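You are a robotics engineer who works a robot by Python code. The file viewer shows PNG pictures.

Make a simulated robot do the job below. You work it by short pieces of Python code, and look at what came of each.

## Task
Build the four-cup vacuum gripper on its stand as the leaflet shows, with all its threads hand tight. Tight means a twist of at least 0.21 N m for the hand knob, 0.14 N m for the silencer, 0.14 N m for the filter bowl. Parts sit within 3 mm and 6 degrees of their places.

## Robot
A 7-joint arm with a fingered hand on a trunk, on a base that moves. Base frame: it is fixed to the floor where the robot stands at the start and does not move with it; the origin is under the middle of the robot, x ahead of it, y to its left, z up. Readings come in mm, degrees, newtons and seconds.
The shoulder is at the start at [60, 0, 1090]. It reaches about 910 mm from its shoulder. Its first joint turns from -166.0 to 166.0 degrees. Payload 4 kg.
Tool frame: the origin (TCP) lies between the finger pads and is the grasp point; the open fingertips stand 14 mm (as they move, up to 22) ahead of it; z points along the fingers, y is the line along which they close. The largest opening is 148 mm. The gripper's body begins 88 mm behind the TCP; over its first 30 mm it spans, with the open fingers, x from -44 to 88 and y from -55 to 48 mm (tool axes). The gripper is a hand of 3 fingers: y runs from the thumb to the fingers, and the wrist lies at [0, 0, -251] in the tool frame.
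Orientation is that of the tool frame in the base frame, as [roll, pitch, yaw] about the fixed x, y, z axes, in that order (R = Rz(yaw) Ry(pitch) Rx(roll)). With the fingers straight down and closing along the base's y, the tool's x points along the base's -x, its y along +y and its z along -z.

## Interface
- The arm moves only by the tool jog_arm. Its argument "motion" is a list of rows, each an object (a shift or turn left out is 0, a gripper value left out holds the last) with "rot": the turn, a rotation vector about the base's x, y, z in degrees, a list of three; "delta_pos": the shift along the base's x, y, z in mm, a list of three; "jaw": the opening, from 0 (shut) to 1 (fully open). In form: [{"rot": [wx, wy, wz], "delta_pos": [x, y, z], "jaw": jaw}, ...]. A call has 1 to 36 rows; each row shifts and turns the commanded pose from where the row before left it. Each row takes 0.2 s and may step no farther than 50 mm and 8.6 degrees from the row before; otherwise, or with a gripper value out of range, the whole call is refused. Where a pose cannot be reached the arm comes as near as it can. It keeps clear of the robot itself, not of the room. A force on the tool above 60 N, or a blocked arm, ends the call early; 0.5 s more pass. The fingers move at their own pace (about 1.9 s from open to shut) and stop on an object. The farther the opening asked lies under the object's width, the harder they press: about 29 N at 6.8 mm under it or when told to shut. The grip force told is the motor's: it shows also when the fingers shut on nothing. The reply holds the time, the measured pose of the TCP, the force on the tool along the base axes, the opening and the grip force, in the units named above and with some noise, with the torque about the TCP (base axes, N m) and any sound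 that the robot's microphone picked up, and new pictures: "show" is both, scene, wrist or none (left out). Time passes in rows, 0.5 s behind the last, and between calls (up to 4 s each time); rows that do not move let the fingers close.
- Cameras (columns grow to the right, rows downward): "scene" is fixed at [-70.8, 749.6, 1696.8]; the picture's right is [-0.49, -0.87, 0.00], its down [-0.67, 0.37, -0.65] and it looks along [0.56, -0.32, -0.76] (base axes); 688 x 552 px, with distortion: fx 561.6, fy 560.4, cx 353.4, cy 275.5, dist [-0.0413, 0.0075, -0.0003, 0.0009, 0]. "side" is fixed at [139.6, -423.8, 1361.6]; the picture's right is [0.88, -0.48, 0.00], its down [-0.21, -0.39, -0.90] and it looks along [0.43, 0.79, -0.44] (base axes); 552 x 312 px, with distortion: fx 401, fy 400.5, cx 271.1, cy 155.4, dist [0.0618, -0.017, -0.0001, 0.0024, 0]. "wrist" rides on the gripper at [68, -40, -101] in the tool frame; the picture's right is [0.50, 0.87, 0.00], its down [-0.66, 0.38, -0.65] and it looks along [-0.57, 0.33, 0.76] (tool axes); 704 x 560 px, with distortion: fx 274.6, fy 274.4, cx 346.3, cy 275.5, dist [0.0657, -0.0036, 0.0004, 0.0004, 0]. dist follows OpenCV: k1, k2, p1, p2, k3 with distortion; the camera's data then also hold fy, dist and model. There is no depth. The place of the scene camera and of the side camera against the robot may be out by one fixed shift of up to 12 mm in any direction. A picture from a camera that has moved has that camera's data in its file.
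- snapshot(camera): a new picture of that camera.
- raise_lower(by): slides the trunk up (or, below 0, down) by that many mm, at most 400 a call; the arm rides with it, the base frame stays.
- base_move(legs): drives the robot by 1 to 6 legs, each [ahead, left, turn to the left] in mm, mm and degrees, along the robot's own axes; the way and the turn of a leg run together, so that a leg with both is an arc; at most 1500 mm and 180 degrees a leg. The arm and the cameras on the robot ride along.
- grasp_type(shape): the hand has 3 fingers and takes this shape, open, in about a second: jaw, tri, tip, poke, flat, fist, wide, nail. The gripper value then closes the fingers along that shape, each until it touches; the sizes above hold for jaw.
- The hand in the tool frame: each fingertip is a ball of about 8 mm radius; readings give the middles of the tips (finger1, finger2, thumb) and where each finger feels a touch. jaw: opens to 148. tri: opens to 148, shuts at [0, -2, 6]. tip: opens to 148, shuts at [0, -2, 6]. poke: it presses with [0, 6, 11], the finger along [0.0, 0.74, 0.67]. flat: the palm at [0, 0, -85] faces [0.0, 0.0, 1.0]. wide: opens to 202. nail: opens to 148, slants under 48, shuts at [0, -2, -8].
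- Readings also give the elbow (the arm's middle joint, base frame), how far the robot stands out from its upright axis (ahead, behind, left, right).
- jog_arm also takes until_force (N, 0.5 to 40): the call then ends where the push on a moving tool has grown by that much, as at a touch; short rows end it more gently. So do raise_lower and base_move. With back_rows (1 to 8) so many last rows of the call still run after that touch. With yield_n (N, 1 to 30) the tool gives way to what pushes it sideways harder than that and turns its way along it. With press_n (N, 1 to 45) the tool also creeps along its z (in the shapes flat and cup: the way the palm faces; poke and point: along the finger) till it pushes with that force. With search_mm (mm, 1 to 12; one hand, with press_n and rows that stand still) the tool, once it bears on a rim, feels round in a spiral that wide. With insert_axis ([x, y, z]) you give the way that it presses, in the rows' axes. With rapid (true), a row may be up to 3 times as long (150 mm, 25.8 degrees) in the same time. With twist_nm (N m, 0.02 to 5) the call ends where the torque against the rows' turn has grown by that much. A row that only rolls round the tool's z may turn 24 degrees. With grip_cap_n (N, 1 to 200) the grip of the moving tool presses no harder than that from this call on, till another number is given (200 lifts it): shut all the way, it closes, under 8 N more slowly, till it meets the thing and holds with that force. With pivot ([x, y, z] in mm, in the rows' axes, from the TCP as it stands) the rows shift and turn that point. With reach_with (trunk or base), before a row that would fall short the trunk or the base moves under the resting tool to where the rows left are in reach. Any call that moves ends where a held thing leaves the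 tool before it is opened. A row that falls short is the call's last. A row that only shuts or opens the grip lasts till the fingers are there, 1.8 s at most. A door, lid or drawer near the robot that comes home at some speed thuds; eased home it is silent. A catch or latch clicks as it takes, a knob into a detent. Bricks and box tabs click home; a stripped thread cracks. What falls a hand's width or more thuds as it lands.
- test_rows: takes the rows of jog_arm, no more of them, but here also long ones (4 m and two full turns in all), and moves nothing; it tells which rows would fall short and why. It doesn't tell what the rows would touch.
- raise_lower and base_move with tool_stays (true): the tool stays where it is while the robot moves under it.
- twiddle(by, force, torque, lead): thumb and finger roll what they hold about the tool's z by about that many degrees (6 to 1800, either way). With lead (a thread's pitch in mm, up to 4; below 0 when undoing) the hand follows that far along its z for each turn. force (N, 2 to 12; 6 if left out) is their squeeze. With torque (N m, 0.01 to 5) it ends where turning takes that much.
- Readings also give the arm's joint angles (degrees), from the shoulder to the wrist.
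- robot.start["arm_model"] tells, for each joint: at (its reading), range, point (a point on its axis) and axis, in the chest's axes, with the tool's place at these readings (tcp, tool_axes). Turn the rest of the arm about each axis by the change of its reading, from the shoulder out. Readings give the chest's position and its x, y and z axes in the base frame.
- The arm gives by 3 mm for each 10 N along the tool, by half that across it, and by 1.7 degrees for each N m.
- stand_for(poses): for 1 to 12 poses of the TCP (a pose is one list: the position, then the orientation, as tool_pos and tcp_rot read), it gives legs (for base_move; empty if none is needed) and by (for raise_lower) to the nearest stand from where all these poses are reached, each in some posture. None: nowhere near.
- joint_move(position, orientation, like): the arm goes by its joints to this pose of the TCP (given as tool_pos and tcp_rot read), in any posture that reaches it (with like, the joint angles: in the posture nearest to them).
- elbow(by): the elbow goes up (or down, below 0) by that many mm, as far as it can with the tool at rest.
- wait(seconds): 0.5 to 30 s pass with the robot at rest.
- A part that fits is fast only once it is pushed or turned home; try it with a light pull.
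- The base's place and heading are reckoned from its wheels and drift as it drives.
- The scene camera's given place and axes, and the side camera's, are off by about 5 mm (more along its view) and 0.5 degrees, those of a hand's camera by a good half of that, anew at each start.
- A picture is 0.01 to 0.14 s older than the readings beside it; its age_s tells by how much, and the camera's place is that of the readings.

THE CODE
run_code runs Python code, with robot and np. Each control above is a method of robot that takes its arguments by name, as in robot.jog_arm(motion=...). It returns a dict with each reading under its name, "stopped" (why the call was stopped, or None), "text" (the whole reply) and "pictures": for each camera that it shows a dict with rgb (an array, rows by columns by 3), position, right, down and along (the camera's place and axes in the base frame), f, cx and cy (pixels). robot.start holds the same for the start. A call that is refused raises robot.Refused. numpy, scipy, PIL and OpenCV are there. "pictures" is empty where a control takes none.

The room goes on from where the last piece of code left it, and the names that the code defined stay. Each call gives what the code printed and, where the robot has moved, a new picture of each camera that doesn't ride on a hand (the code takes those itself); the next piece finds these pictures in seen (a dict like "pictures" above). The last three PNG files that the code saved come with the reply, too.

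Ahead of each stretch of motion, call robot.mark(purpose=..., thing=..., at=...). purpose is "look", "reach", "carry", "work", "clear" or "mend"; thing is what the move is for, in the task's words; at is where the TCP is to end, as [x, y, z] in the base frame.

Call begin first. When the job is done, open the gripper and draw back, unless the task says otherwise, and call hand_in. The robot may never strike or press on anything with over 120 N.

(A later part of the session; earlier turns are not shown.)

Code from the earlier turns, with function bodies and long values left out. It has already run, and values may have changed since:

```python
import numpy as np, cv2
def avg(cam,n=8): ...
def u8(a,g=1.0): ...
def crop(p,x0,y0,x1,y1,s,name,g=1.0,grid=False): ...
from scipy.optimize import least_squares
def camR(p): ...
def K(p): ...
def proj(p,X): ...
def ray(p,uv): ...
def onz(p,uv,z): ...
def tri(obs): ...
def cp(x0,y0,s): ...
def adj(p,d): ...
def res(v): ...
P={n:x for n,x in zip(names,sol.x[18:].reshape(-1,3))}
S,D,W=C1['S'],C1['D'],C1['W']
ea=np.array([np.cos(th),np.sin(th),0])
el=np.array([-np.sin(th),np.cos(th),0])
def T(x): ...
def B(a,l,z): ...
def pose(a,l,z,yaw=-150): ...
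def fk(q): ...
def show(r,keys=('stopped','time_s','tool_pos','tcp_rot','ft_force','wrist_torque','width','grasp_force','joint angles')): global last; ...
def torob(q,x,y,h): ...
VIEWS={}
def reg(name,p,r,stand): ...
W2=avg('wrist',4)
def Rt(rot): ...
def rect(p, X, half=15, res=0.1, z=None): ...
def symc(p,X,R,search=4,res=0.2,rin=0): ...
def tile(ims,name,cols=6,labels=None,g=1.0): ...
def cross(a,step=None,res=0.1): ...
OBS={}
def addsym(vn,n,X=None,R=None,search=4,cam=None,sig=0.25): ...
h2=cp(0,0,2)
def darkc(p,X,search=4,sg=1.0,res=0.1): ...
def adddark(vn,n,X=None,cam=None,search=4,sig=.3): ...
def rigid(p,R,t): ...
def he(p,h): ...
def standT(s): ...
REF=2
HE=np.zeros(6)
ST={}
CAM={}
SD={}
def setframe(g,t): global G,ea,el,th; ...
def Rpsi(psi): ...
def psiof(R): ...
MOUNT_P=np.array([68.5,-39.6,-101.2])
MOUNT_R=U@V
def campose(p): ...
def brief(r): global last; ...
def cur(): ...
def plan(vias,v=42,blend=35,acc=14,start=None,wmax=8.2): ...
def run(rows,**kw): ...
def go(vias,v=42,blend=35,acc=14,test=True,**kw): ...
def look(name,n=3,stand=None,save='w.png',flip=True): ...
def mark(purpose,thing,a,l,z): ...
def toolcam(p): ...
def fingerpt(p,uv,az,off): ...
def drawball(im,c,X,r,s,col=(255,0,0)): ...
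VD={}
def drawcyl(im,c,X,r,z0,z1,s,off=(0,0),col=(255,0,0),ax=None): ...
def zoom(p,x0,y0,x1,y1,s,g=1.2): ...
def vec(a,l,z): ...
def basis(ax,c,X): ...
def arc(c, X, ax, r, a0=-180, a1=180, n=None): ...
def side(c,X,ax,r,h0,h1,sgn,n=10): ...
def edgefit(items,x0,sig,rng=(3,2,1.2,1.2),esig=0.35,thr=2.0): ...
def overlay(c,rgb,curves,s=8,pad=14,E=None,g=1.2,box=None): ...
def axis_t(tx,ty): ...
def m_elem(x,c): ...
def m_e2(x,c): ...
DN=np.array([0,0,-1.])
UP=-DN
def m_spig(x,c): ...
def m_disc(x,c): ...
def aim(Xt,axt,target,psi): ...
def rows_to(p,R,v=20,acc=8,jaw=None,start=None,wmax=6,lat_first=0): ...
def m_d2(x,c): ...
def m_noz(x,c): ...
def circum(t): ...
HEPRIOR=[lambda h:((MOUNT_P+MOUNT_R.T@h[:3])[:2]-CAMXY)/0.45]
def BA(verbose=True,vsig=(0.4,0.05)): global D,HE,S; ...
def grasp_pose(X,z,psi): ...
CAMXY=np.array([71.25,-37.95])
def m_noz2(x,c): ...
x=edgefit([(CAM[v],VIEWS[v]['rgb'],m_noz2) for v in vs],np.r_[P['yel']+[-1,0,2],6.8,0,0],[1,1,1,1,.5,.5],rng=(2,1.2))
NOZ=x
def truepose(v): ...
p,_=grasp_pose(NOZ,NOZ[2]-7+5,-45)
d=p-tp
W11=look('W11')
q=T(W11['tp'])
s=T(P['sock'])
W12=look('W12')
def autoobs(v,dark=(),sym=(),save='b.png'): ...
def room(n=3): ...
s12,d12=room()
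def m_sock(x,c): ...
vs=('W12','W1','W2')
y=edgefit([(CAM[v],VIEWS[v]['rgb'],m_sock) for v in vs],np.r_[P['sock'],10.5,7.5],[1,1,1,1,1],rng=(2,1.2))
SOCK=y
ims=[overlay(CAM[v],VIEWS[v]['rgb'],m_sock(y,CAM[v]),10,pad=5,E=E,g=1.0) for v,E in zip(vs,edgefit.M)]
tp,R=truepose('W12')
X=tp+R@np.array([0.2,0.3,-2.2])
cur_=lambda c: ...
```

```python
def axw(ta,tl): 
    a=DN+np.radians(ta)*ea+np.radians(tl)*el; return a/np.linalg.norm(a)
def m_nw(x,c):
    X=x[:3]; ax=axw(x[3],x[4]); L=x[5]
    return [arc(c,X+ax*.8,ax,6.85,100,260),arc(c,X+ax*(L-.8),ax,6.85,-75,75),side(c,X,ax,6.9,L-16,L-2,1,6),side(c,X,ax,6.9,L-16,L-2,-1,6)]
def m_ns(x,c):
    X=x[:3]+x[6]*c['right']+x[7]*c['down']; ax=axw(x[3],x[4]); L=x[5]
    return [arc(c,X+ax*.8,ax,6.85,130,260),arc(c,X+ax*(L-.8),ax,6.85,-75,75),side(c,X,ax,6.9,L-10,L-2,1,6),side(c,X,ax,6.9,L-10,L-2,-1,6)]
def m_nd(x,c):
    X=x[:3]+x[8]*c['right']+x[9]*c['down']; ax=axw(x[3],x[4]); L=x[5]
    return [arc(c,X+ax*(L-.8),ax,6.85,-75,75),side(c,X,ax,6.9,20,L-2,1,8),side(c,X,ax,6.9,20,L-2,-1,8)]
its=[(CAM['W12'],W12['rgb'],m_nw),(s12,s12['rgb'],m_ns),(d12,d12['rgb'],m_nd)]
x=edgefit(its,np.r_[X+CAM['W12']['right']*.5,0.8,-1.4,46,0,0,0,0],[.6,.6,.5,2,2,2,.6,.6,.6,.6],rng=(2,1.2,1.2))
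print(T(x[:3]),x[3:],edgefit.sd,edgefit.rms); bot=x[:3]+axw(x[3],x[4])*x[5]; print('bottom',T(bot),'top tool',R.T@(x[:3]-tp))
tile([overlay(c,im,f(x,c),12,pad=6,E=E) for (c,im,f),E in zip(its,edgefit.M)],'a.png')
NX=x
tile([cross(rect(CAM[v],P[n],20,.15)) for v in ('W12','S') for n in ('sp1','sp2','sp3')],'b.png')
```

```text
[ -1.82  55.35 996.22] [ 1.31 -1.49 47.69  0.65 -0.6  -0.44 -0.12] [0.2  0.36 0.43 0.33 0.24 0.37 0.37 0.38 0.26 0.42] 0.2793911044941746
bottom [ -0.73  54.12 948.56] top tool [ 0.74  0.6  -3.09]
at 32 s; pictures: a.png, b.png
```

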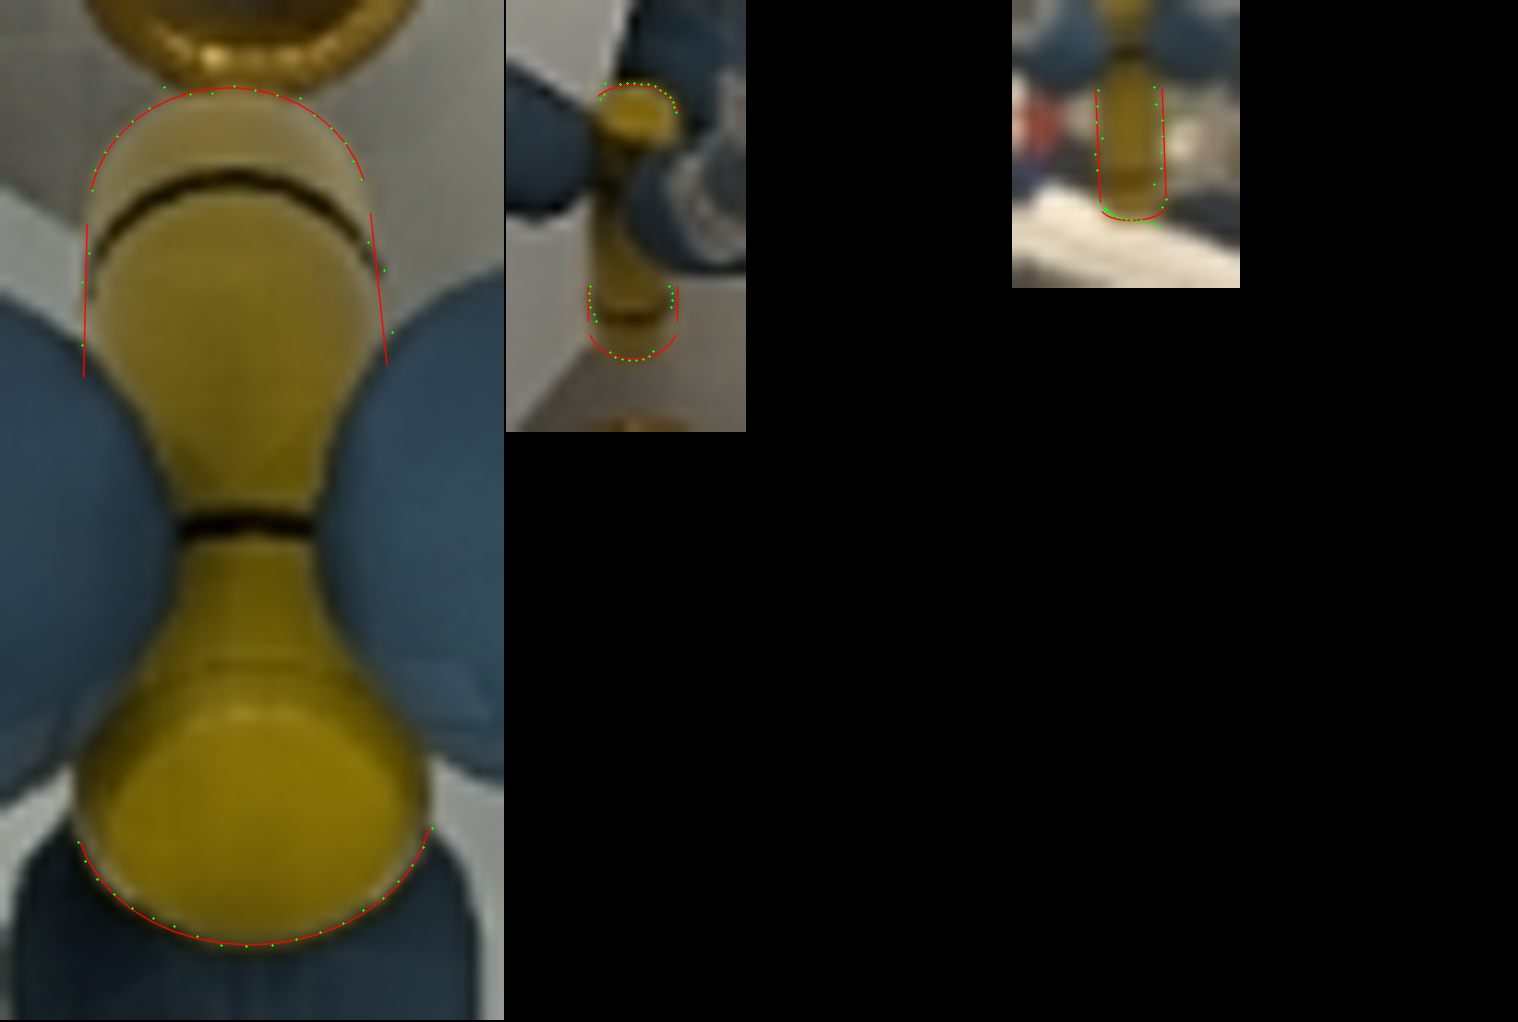

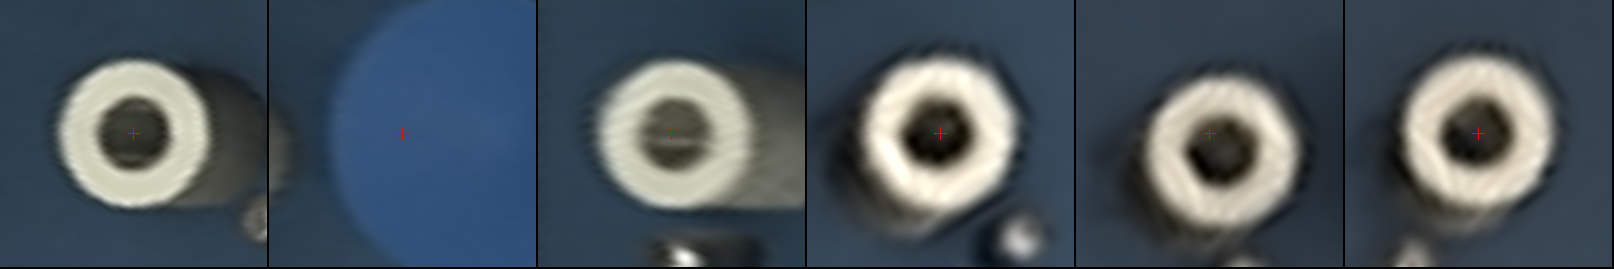

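```python
del OBS[('W12','sp2')]; autoobs('W12',[],['sp3'],save=None); BA()
vs=('W12','W1','W2')
SOCK=edgefit([(CAM[v],VIEWS[v]['rgb'],m_sock) for v in vs],SOCK,[1,1,1,1,1],rng=(1.2,1.2)); print('sock',T(SOCK[:3]))
s12.update({k:S[k] for k in('position','right','down','along')}); d12.update({k:D[k] for k in('position','right','down','along')})
its=[(CAM['W12'],W12['rgb'],m_nw),(s12,s12['rgb'],m_ns),(d12,d12['rgb'],m_nd)]
tp,R=truepose('W12')
x=edgefit(its,np.r_[tp+R@[.4,.4,-2.6],NX[3:6],0,0,0,0],[.5,.5,.5,2,2,2,.6,.6,.6,.6],rng=(1.2,1.2)); print(T(x[:3]),x[3:])
ax=R.T@axw(x[3],x[4]); Xb=R.T@(x[:3]-tp)+ax*x[5]; NL=x[5]; NTOP=R.T@(x[:3]-tp); NAX=ax
p,Rr=aim(Xb,ax,SOCK[:3]+[0,0,3.5],5)
run(rows_to(p,Rr,v=14,acc=7,start=(tp,R),lat_first=.7))
W13=look('W13')
autoobs('W13',['ps2','ts1'],['ghole','sp1'])
def localize(v,vsig=(0.5,0.05)):
    p=he(VIEWS[v],HE); st=VIEWS[v]['stand']
    if st!=REF: p=rigid(p,*standT(ST[st]))
    ob=[(P[n],)+OBS[(vv,n)] for vv,n in OBS if vv==v and n in SD]
    f=lambda d:np.r_[d/np.repeat(vsig,3),np.concatenate([(proj(adj(p,d),X)[0]-u)/s for X,u,s in ob])]
    s=least_squares(f,np.zeros(6),loss='soft_l1'); VD[v]=s.x; CAM[v]=adj(p,s.x); print('loc',v,s.x,'max res',np.abs(s.fun[6:]).max().round(1))
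localize('W13')
tp,R=truepose('W13'); a_=R@NAX
x=edgefit([(CAM['W13'],W13['rgb'],m_nw)],np.r_[tp+R@NTOP,np.degrees([a_@ea,a_@el]),NL],[.3,.3,.2,1,1,.01],rng=(1.2,1.2))
bot=x[:3]+axw(x[3],x[4])*x[5]; print('bottom',T(bot),'tilt',x[3:5],'off',T(bot)-T(SOCK[:3]))
tile([overlay(CAM['W13'],W13['rgb'],m_nw(x,CAM['W13'])+m_sock(SOCK,CAM['W13'])[2:],10,pad=8)],'a.png')
```

```text
HE [ 2.85 -1.57 -0.2  -0.22  0.08  0.09] sd [0.43 0.68 0.76 0.07 0.08 0.06] ST {0: array([ 1.7 , -6.68, -1.  ]), 1: array([-0.22, -1.74,  0.  ])} rms 0.5097160004763925
W1 [-0.   -0.    0.61  0.02  0.01 -0.  ] {}
W3 [-0.25  0.23 -0.15  0.01  0.02 -0.01] {'ts4': [0.6, 0.1]}
W7 [-0.06  0.16  0.63  0.02  0.01  0.01] {}
sock [ -2.44  54.   919.53]
[ -1.88  55.28 996.46] [ 1.49 -1.39 47.84  0.63 -0.36 -0.54  0.04]
t=33.2 T=[ -2.88  54.66 970.4 ] psi=4.9 tilt=[-1.41  1.28] F=[-0.16  0.54  0.2 ] M=[0.03, -0.01, -0.04] w=11.9 g=12.5 q=[-28.7, 10.6, -26.5, 138.8, 11.3, 33.5, -101.0] trunk=4.0  ['touch: [[6.3, 3.3, 4.8], [-6.0, 2.3, 5.1], [-0.8, -6.5, 4.8]]', "joints allow a turn about the tool's z of: [330.0, -80.0]"]
W13 camTCP [ -2.45  53.98 970.7 ] psi 4.86 tilt [-1.4  1.3] tips [[11.4, 6.1, 4.8], [-10.9, 5.5, 5.1], [0.2, -11.6, 4.8]]
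loc W13 [-0.25 -0.38  0.   -0.04  0.01  0.04] max res 0.8
bottom [ -3.56  54.12 926.1 ] tilt [ 0.25 -0.  ] off [-1.12  0.12  6.57]
at 33 s; pictures: scene, side, w.png, b.png, a.png
```

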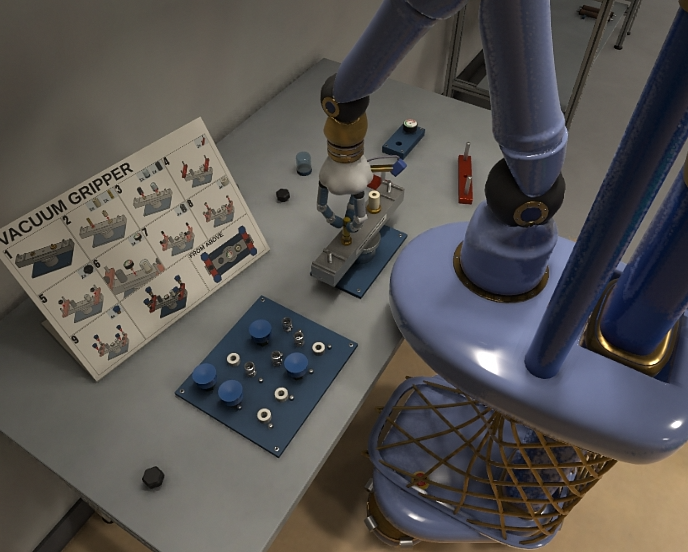

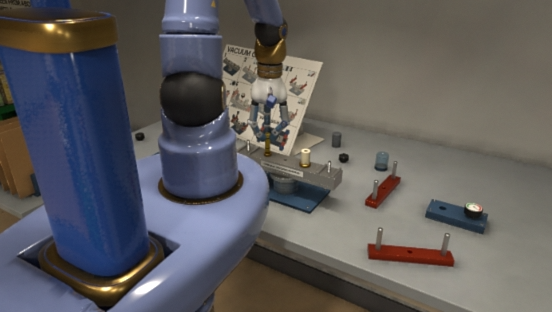

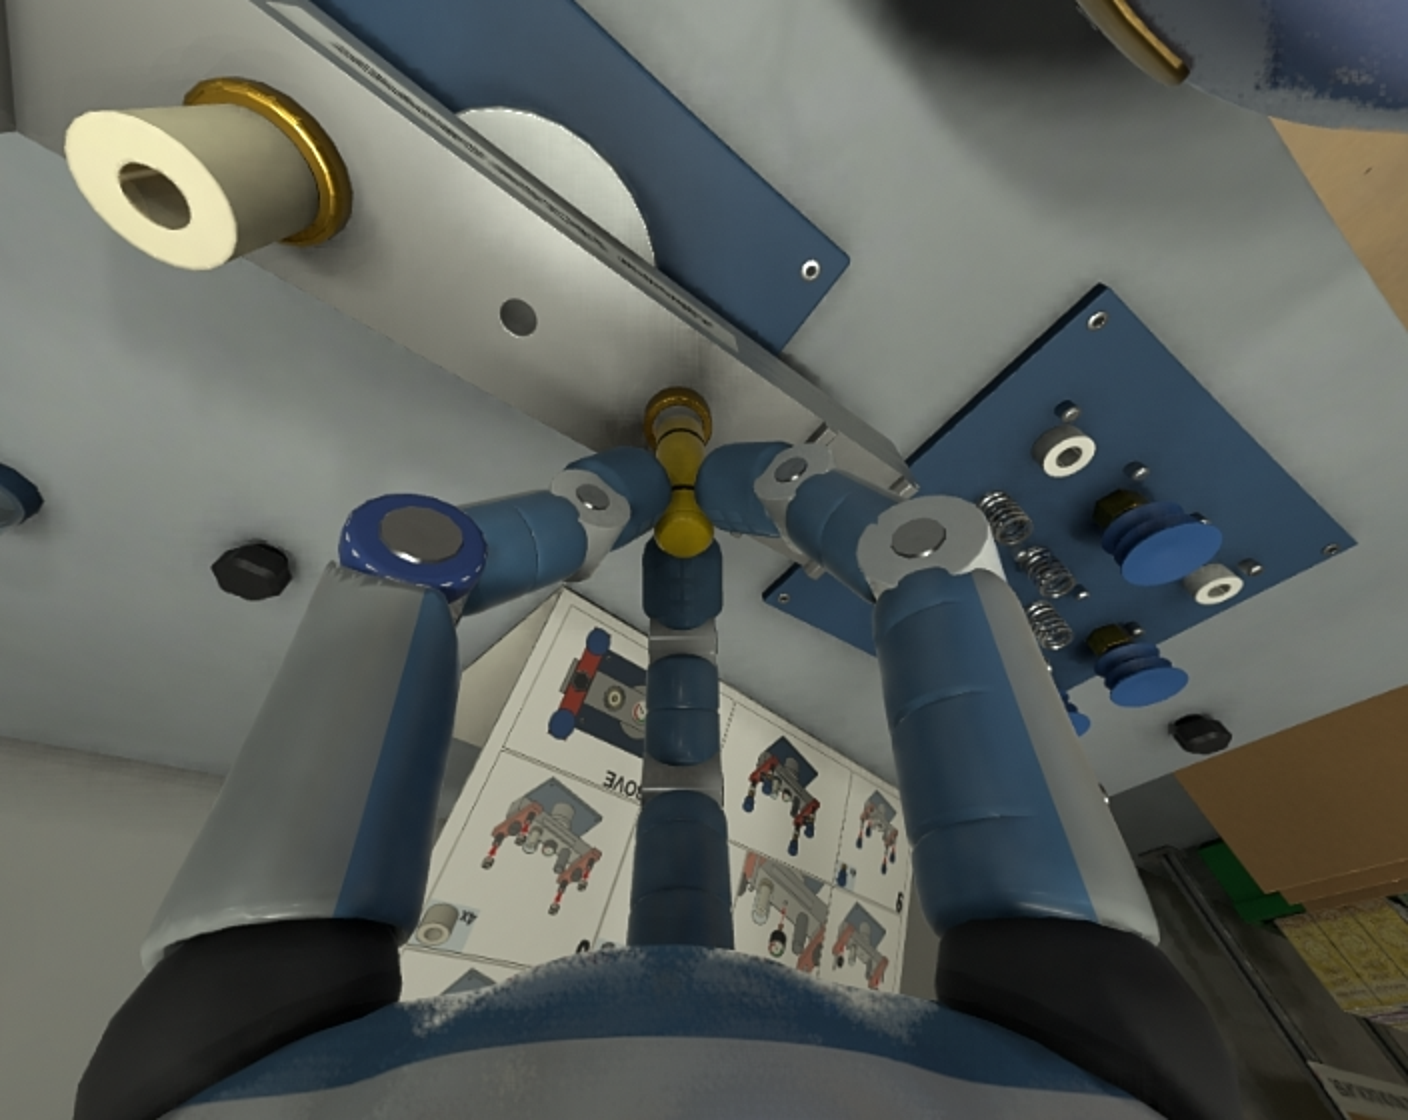

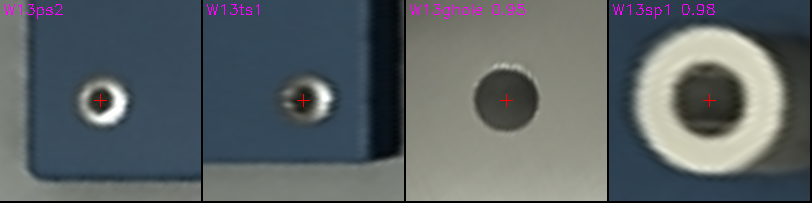

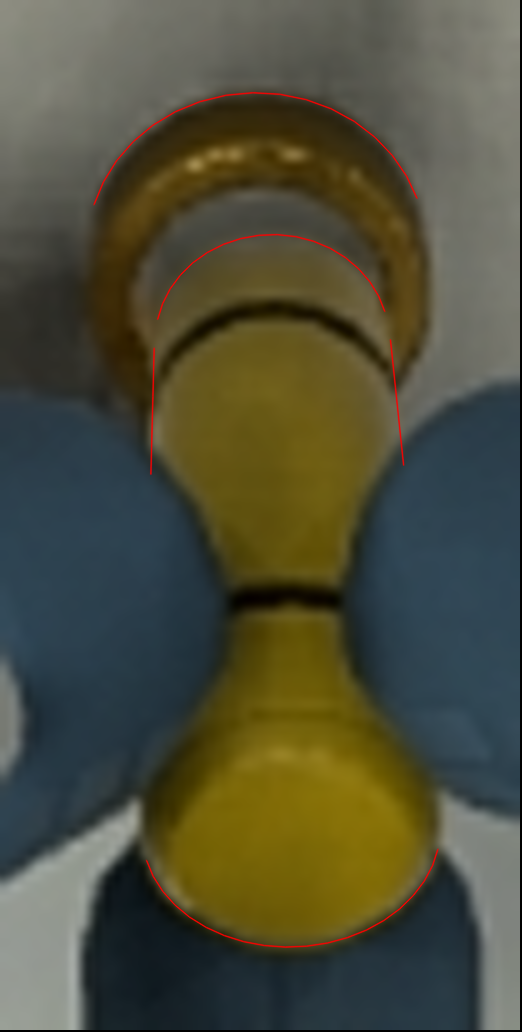

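```python
def down(da,dl,steps,**kw):
    rows=[{'delta_pos':vec(da,dl,-steps[0])}]+[{'delta_pos':vec(0,0,-s)} for s in steps[1:]]
    return run(rows,**kw)
down(1.1,-0.1,[2,3,2,2,4,4,4,4,4,3,3,2,2,2],until_force=4)
W14=look('W14')
```

```text
t=36.2 T=[ -1.73  54.04 935.7 ] psi=4.9 tilt=[-1.23  1.5 ] F=[-0.27 -0.08  1.9 ] M=[0.02, 0.01, 0.0] w=11.9 g=12.1 q=[-27.1, 17.2, -25.3, 140.0, 19.6, 27.0, -109.0] trunk=4.0 stopped in row 12: the force on the tool changed by as much as was asked; the commanded pose now lies on the row's line, as far along as the tool got ['touch: [[5.8, 3.5, 4.6], [-7.5, 3.0, 5.7], [-0.2, -6.9, 4.3]]', "joints allow a turn about the tool's z of: [330.0, -150.0]", "stopped in row 12: the force on the tool changed by as much as was asked; the commanded pose now lies on the row's line, as far along as the tool got"]
W14 camTCP [ -2.86  53.9  934.66] psi 4.88 tilt [-1.33  1.4 ] tips [[11.4, 6.1, 4.8], [-11.3, 4.5, 4.6], [0.2, -11.6, 4.8]]
at 36 s; pictures: scene, side, w.png
```

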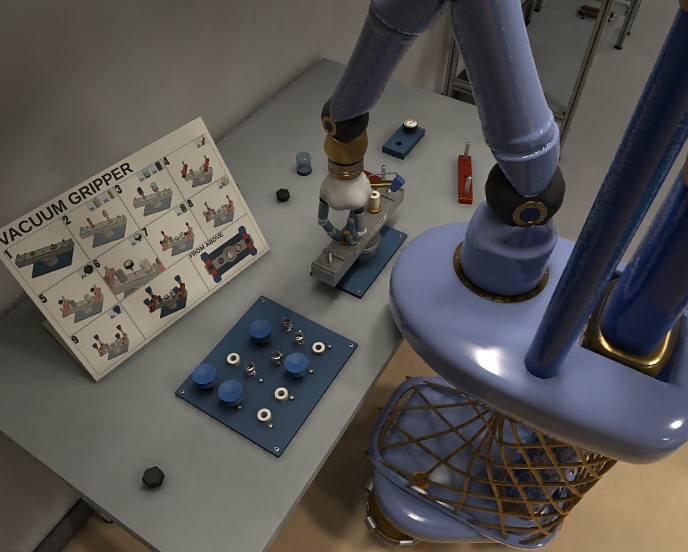

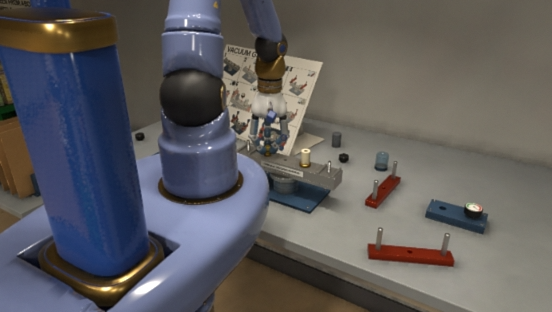

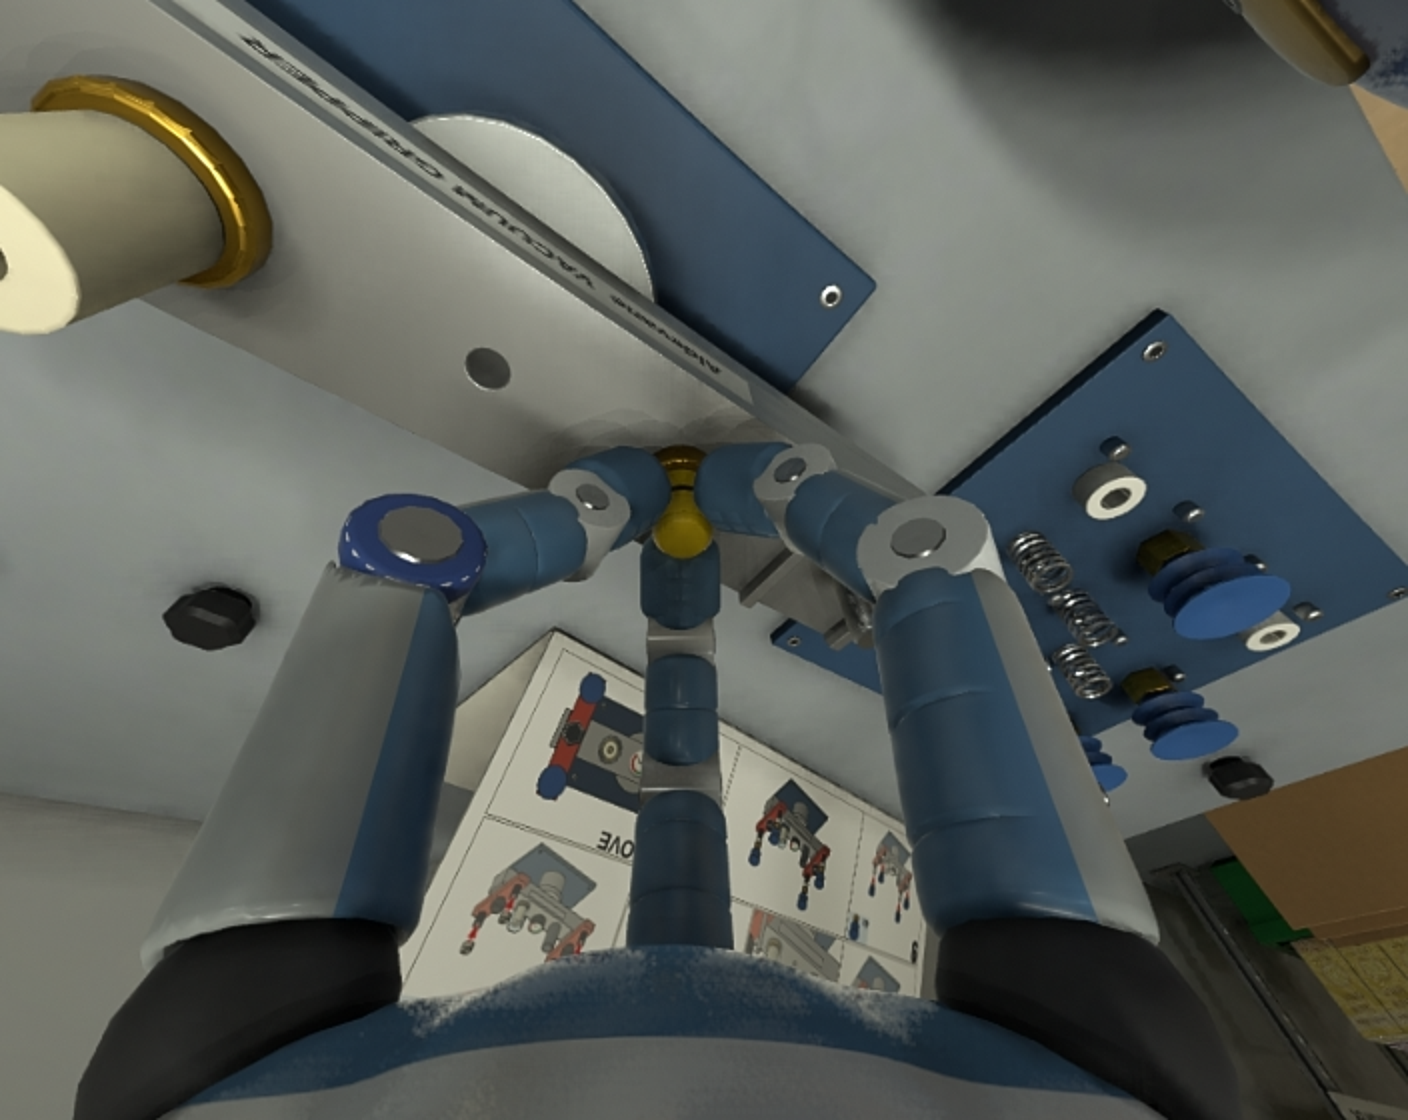

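```python
ims=[]
for v in ('W2','W12'):
    c=CAM[v]
    for d in (26,30,34):
        ims.append(overlay(c,VIEWS[v]['rgb'],[arc(c,SOCK[:3],UP,7.6),arc(c,SOCK[:3]+DN*d,UP,7.6)],10,pad=4,g=1.0 if v=='W2' else 1.5))
tile(ims,'a.png',3)
ims=[]
c=CAM['W2']
for d in (10,14,18,22):
    ims.append(overlay(c,W2['rgb'],[arc(c,P['ghole'],UP,4.7),arc(c,P['ghole']+DN*d,UP,4.7)],16,pad=4,g=1.0))
tile(ims,'b.png',4)
```

```text
at 36 s; pictures: a.png, b.png
```

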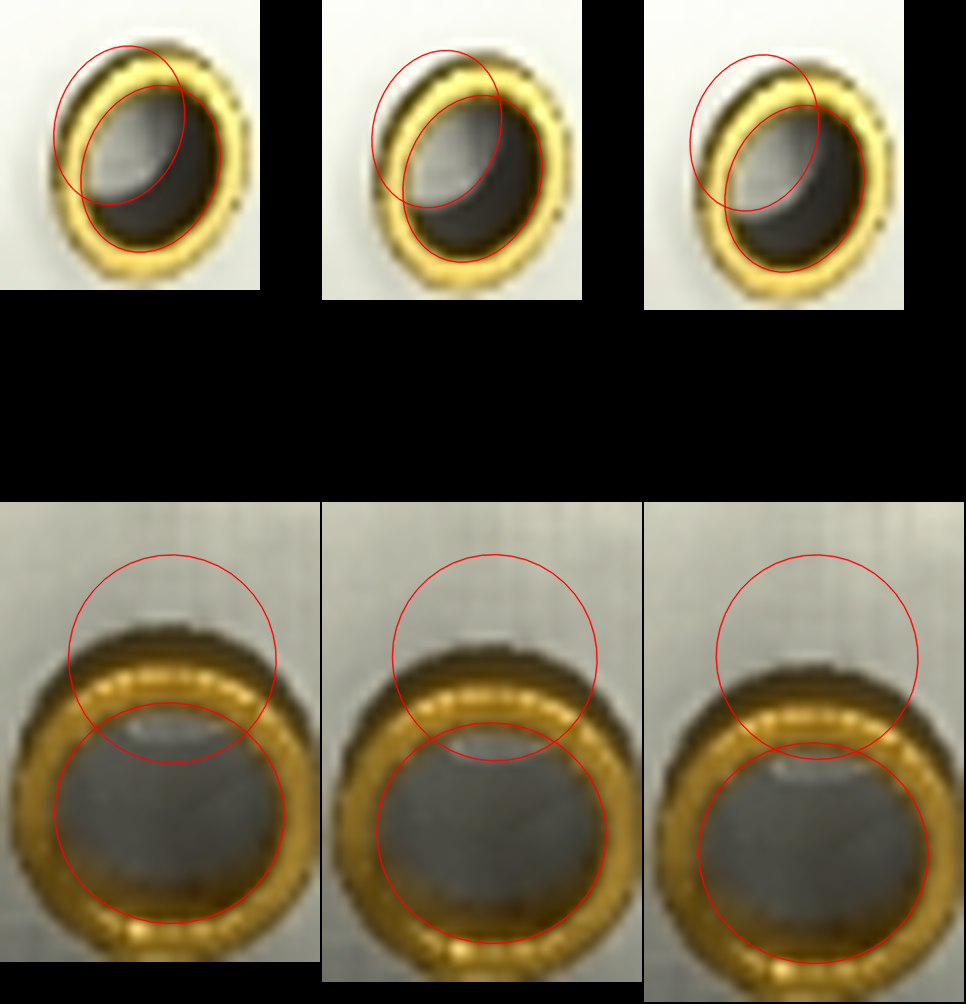

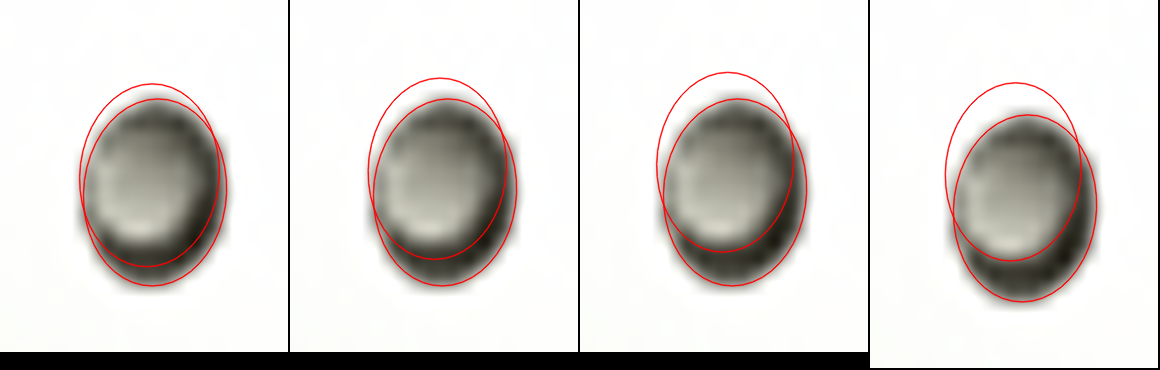

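```python
mark('work','yellow nozzle',-2.5,54,933)
down(0,0,[1,1,1,1],until_force=6)
b=T(P['bowl']); print(b)
mark('clear','yellow nozzle',-2.5,54,980)
run([{'jaw':30/148}])
mark('reach','filter bowl',b[0],b[1],858)
go([(-2.5,54,995,5,34),(b[0]-40,b[1]+30,965,-15,52),(b[0],b[1],920,-18,54)],blend=[30,60])
W15=look('W15')
```

```text
t=37.5 T=[ -1.65  53.99 935.6 ] psi=4.9 tilt=[-1.23  1.5 ] F=[-0.14  0.99  3.5 ] M=[0.0, -0.02, -0.02] w=11.9 g=12.3 q=[-27.1, 17.2, -25.3, 140.0, 19.6, 27.0, -108.9] trunk=4.0 stopped in row 4: the force on the tool changed by as much as was asked; the commanded pose now lies on the row's line, as far along as the tool got ['touch: [[6.8, 2.3, 4.9], [-6.1, 3.1, 4.9], [-1.1, -6.9, 5.3]]', "joints allow a turn about the tool's z of: [330.0, -150.0]", "stopped in row 4: the force on the tool changed by as much as was asked; the commanded pose now lies on the row's line, as far along as the tool got"]
[ 250.98 -169.06  867.8 ]
t=38.9 T=[ -1.08  53.57 933.8 ] psi=5.0 tilt=[-1.43  1.38] F=[0.95 0.28 0.2 ] M=[-0.03, 0.02, 0.01] w=30.8 g=0.0 q=[-27.0, 17.3, -25.2, 140.0, 19.7, 26.9, -109.1] trunk=4.0  ['mean force: [-0.07, 0.21, 1.24]', "joints allow a turn about the tool's z of: [330.0, -150.0]"]
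t=42.0 T=[ 252.37 -169.22  921.  ] psi=-17.9 tilt=[0.25 0.45] F=[-0.18 -0.13  0.  ] M=[-0.03, -0.01, 0.01] w=54.2 g=0.0 q=[3.9, 55.6, -29.8, 73.5, 29.4, 58.3, -109.5] trunk=4.0  ["joints allow a turn about the tool's z of: [300.0, -110.0]"]
W15 camTCP [ 250.4  -168.65  920.49] psi -17.81 tilt [0.26 0.46] tips [[29.8, 17.6, 6.4], [-29.7, 16.6, 5.8], [-1.4, -34.7, 5.6]]
at 42 s; pictures: scene, side, w.png
```

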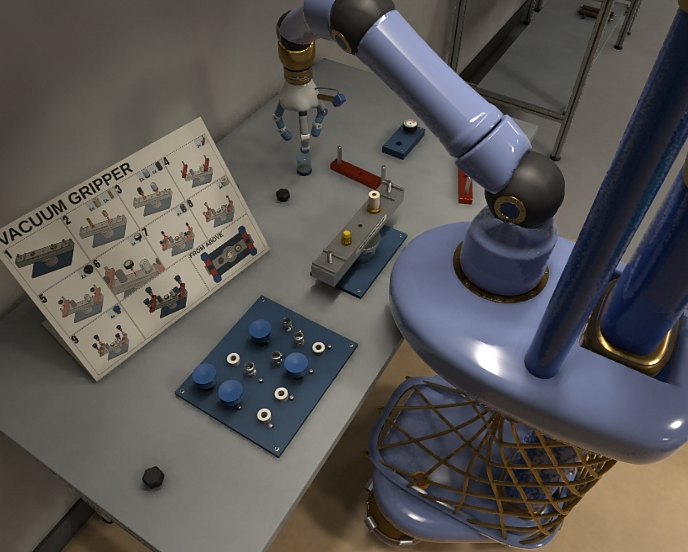

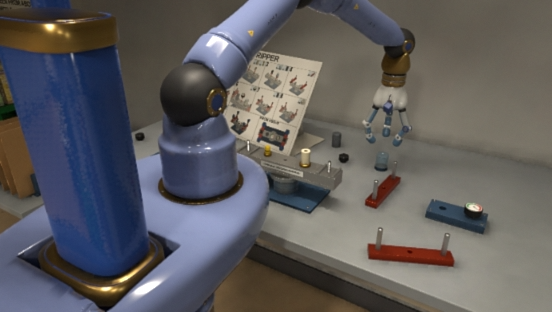

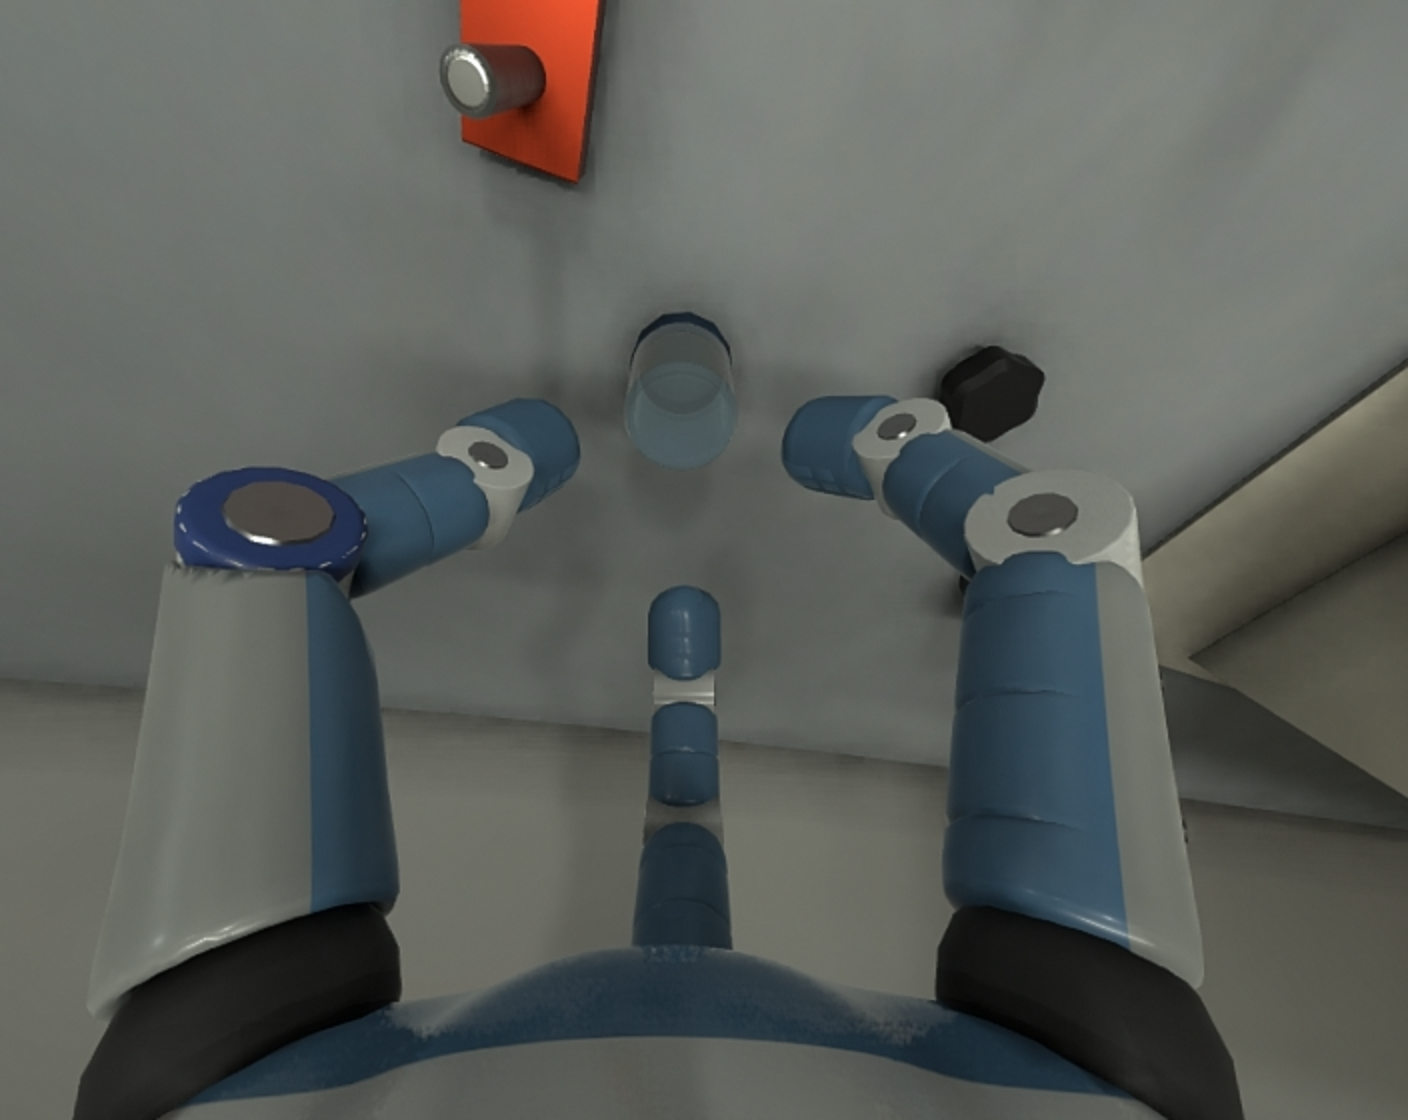

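```python
OBS[('W15','Bfar')]=(np.array(h2(466,77)),0.6)
autoobs('W14',['ps2','ts1'],['ghole','sp1'],save=None)
BA()
print(T(P['Bfar']),T(P['ghole']),T(P['ts1']))
def m_bowl(x,c):
    X=np.r_[x[:2],x[2]]
    return [arc(c,X+UP*.3,UP,x[3],-70,70),side(c,X,UP,x[4],12,38,1),side(c,X,UP,x[4],12,38,-1),arc(c,X+UP*x[5],UP,x[4]-1,130,230)]
vs=('W15','W9','S','D')
x=edgefit([(CAM[v],VIEWS[v]['rgb'],m_bowl) for v in vs],np.r_[P['bowl'][:2],821.3,17.5,17,47],[2,2,.7,1,1,3],rng=(3,2,1.2)); print(T(x[:3]),x[3:],edgefit.sd,edgefit.rms); BOWL=x
tile([overlay(CAM[v],VIEWS[v]['rgb'],m_bowl(x,CAM[v]),s_,pad=6,E=E,g=1.4) for v,E,s_ in zip(vs,edgefit.M,(8,7,12,12))],'a.png',2)
```

```text
HE [ 2.82 -1.52 -0.21 -0.2   0.08  0.09] sd [0.43 0.68 0.75 0.07 0.07 0.06] ST {0: array([ 1.61, -6.72, -0.99]), 1: array([-0.26, -1.65, -0.02])} rms 0.5118784274670752
W12 [-0.35  0.64 -0.33  0.02 -0.   -0.07] {}
W3 [-0.25  0.26 -0.13  0.01  0.02 -0.01] {'ts4': [0.6, 0.1]}
[ 183.48 -221.47  886.01] [ -2.79   2.21 913.48] [-102.31  202.69  830.44]
[ 251.4  -169.08  820.99] [17.35 17.44 46.76] [0.1  0.1  0.23 0.15 0.06 0.26] 0.3253563770571503
at 42 s; pictures: a.png
```

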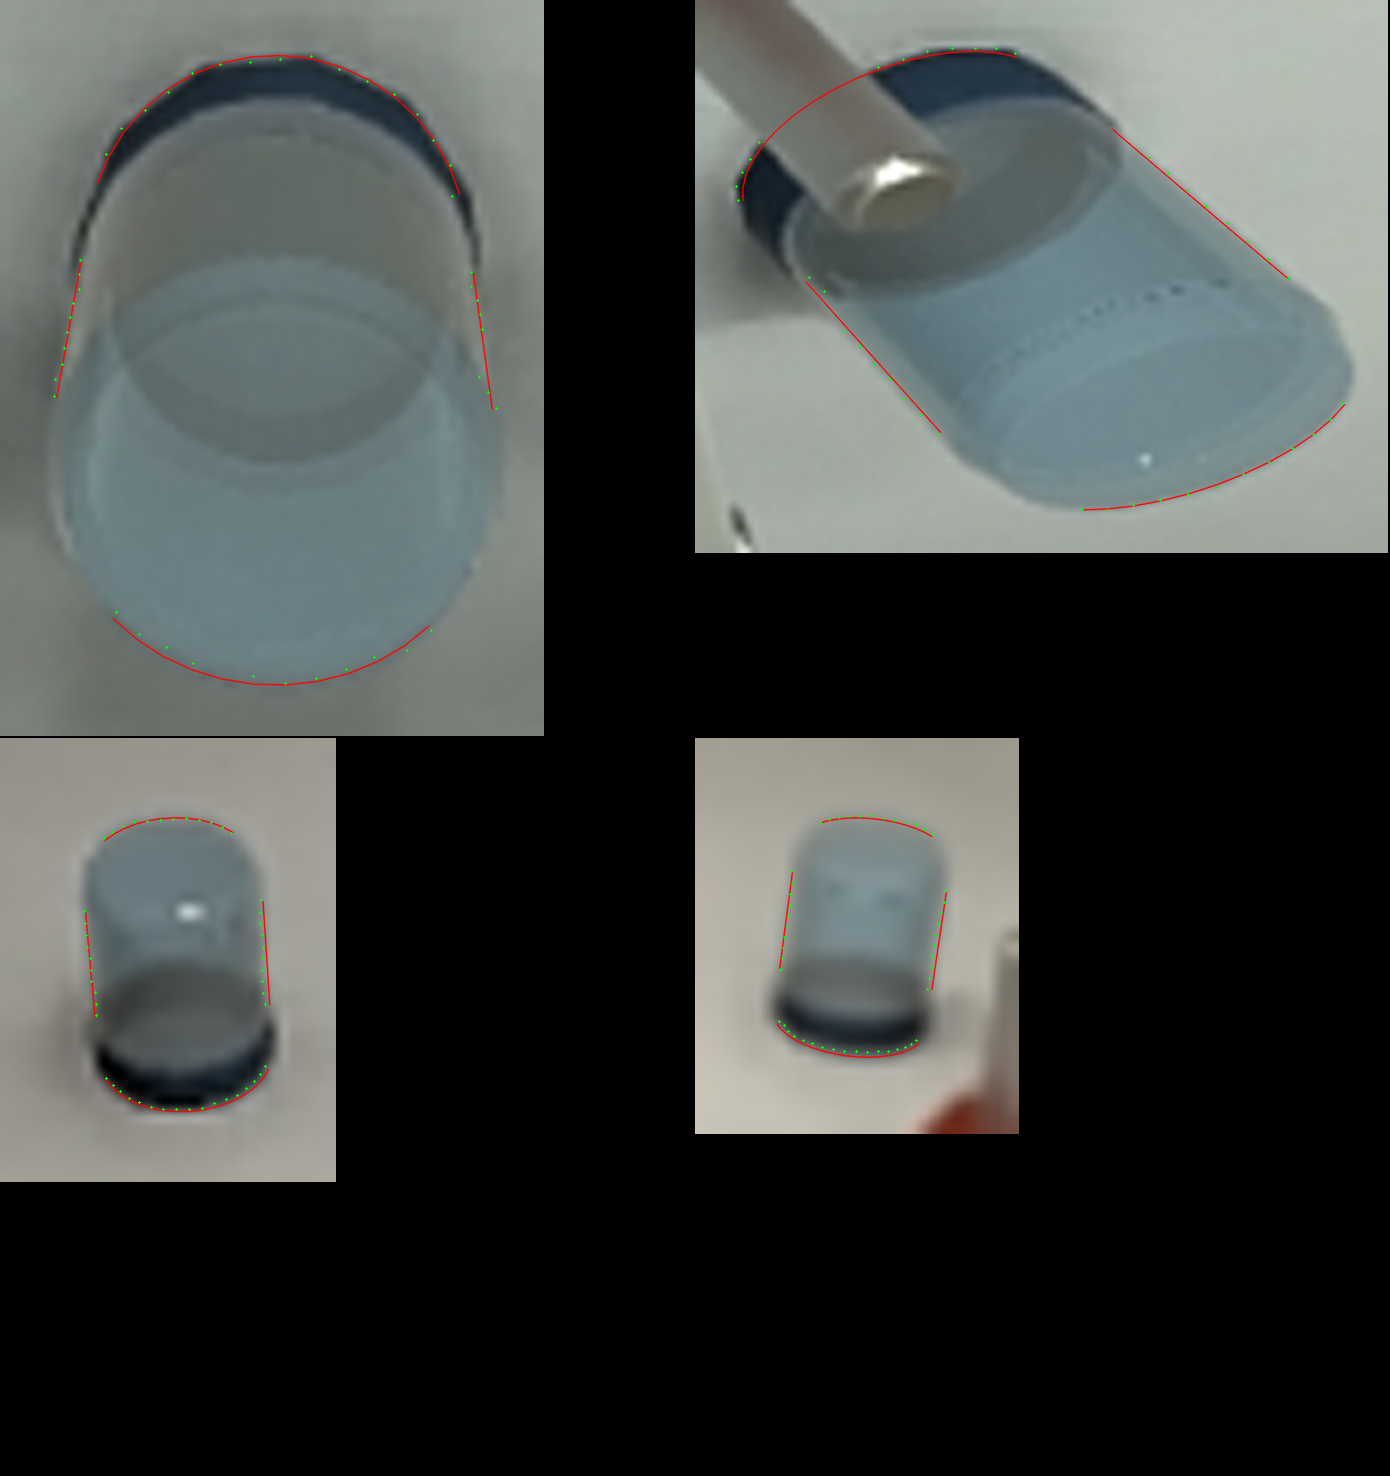

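```python
GC=np.array([0,-0.8,0.]); ZT=821.3
p,R=grasp_pose(BOWL,ZT+32+5.5,-18)
run(rows_to(p,R,v=22,acc=9,jaw=45,lat_first=.6,start=truepose('W15'))+[{},{'jaw':0.0},{}],grip_cap_n=12)
W16=look('W16')
def m_bt(x,c):
    # bowl in the tool frame: bottom centre, tilt
    ax=-axis_t(x[3],x[4]); X=x[:3]
    return [arc(c,X+ax*.3,ax,17.35,-55,55),side(c,X,ax,17.44,36,42,1,4),side(c,X,ax,17.44,36,42,-1,4),arc(c,X+ax*46.76,ax,16.44,125,235),arc(c,X+ax*8,ax,17.4,-45,45)]
c=toolcam(W16); cc,rr=circum(W16['tips']); zb=W16['tp'][2]-ZT
x=edgefit([(c,W16['rgb'],m_bt)],[cc[0],cc[1],zb,0,0],[1.5,1.5,.5,2,2]); print(cc,rr,zb,x,edgefit.sd,edgefit.rms); XB=x
tile([overlay(c,W16['rgb'],m_bt(x,c),8,E=edgefit.M[0],g=1.5)],'a.png')
```

```text
t=44.6 T=[ 254.64 -167.15  858.4 ] psi=-17.9 tilt=[-0.06 -0.19] F=[0.18 0.13 0.4 ] M=[-0.01, 0.02, -0.02] w=31.1 g=12.1 q=[5.0, 62.2, -27.2, 71.9, 30.1, 52.9, -109.0] trunk=4.0  ['mean force: [0.15, -0.28, 0.15]', 'touch: [[17.1, 7.9, 4.4], [-14.5, 8.4, 5.0], [-0.5, -16.3, 5.9]]', "joints allow a turn about the tool's z of: [300.0, -110.0]"]
W16 camTCP [ 254.69 -168.09  857.89] psi -17.90 tilt [-0.18 -0.24] tips [[20.0, 12.5, 4.7], [-18.7, 11.1, 5.1], [0.3, -22.2, 6.5]]
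[1.07 0.31 5.43] 22.520360488406578 36.590463960759735 [ 1.02 -0.13 37.11 -1.83 -0.74] [0.22 0.18 0.35 0.6  0.46] 0.48482251791901515
at 45 s; pictures: scene, side, w.png, a.png
```

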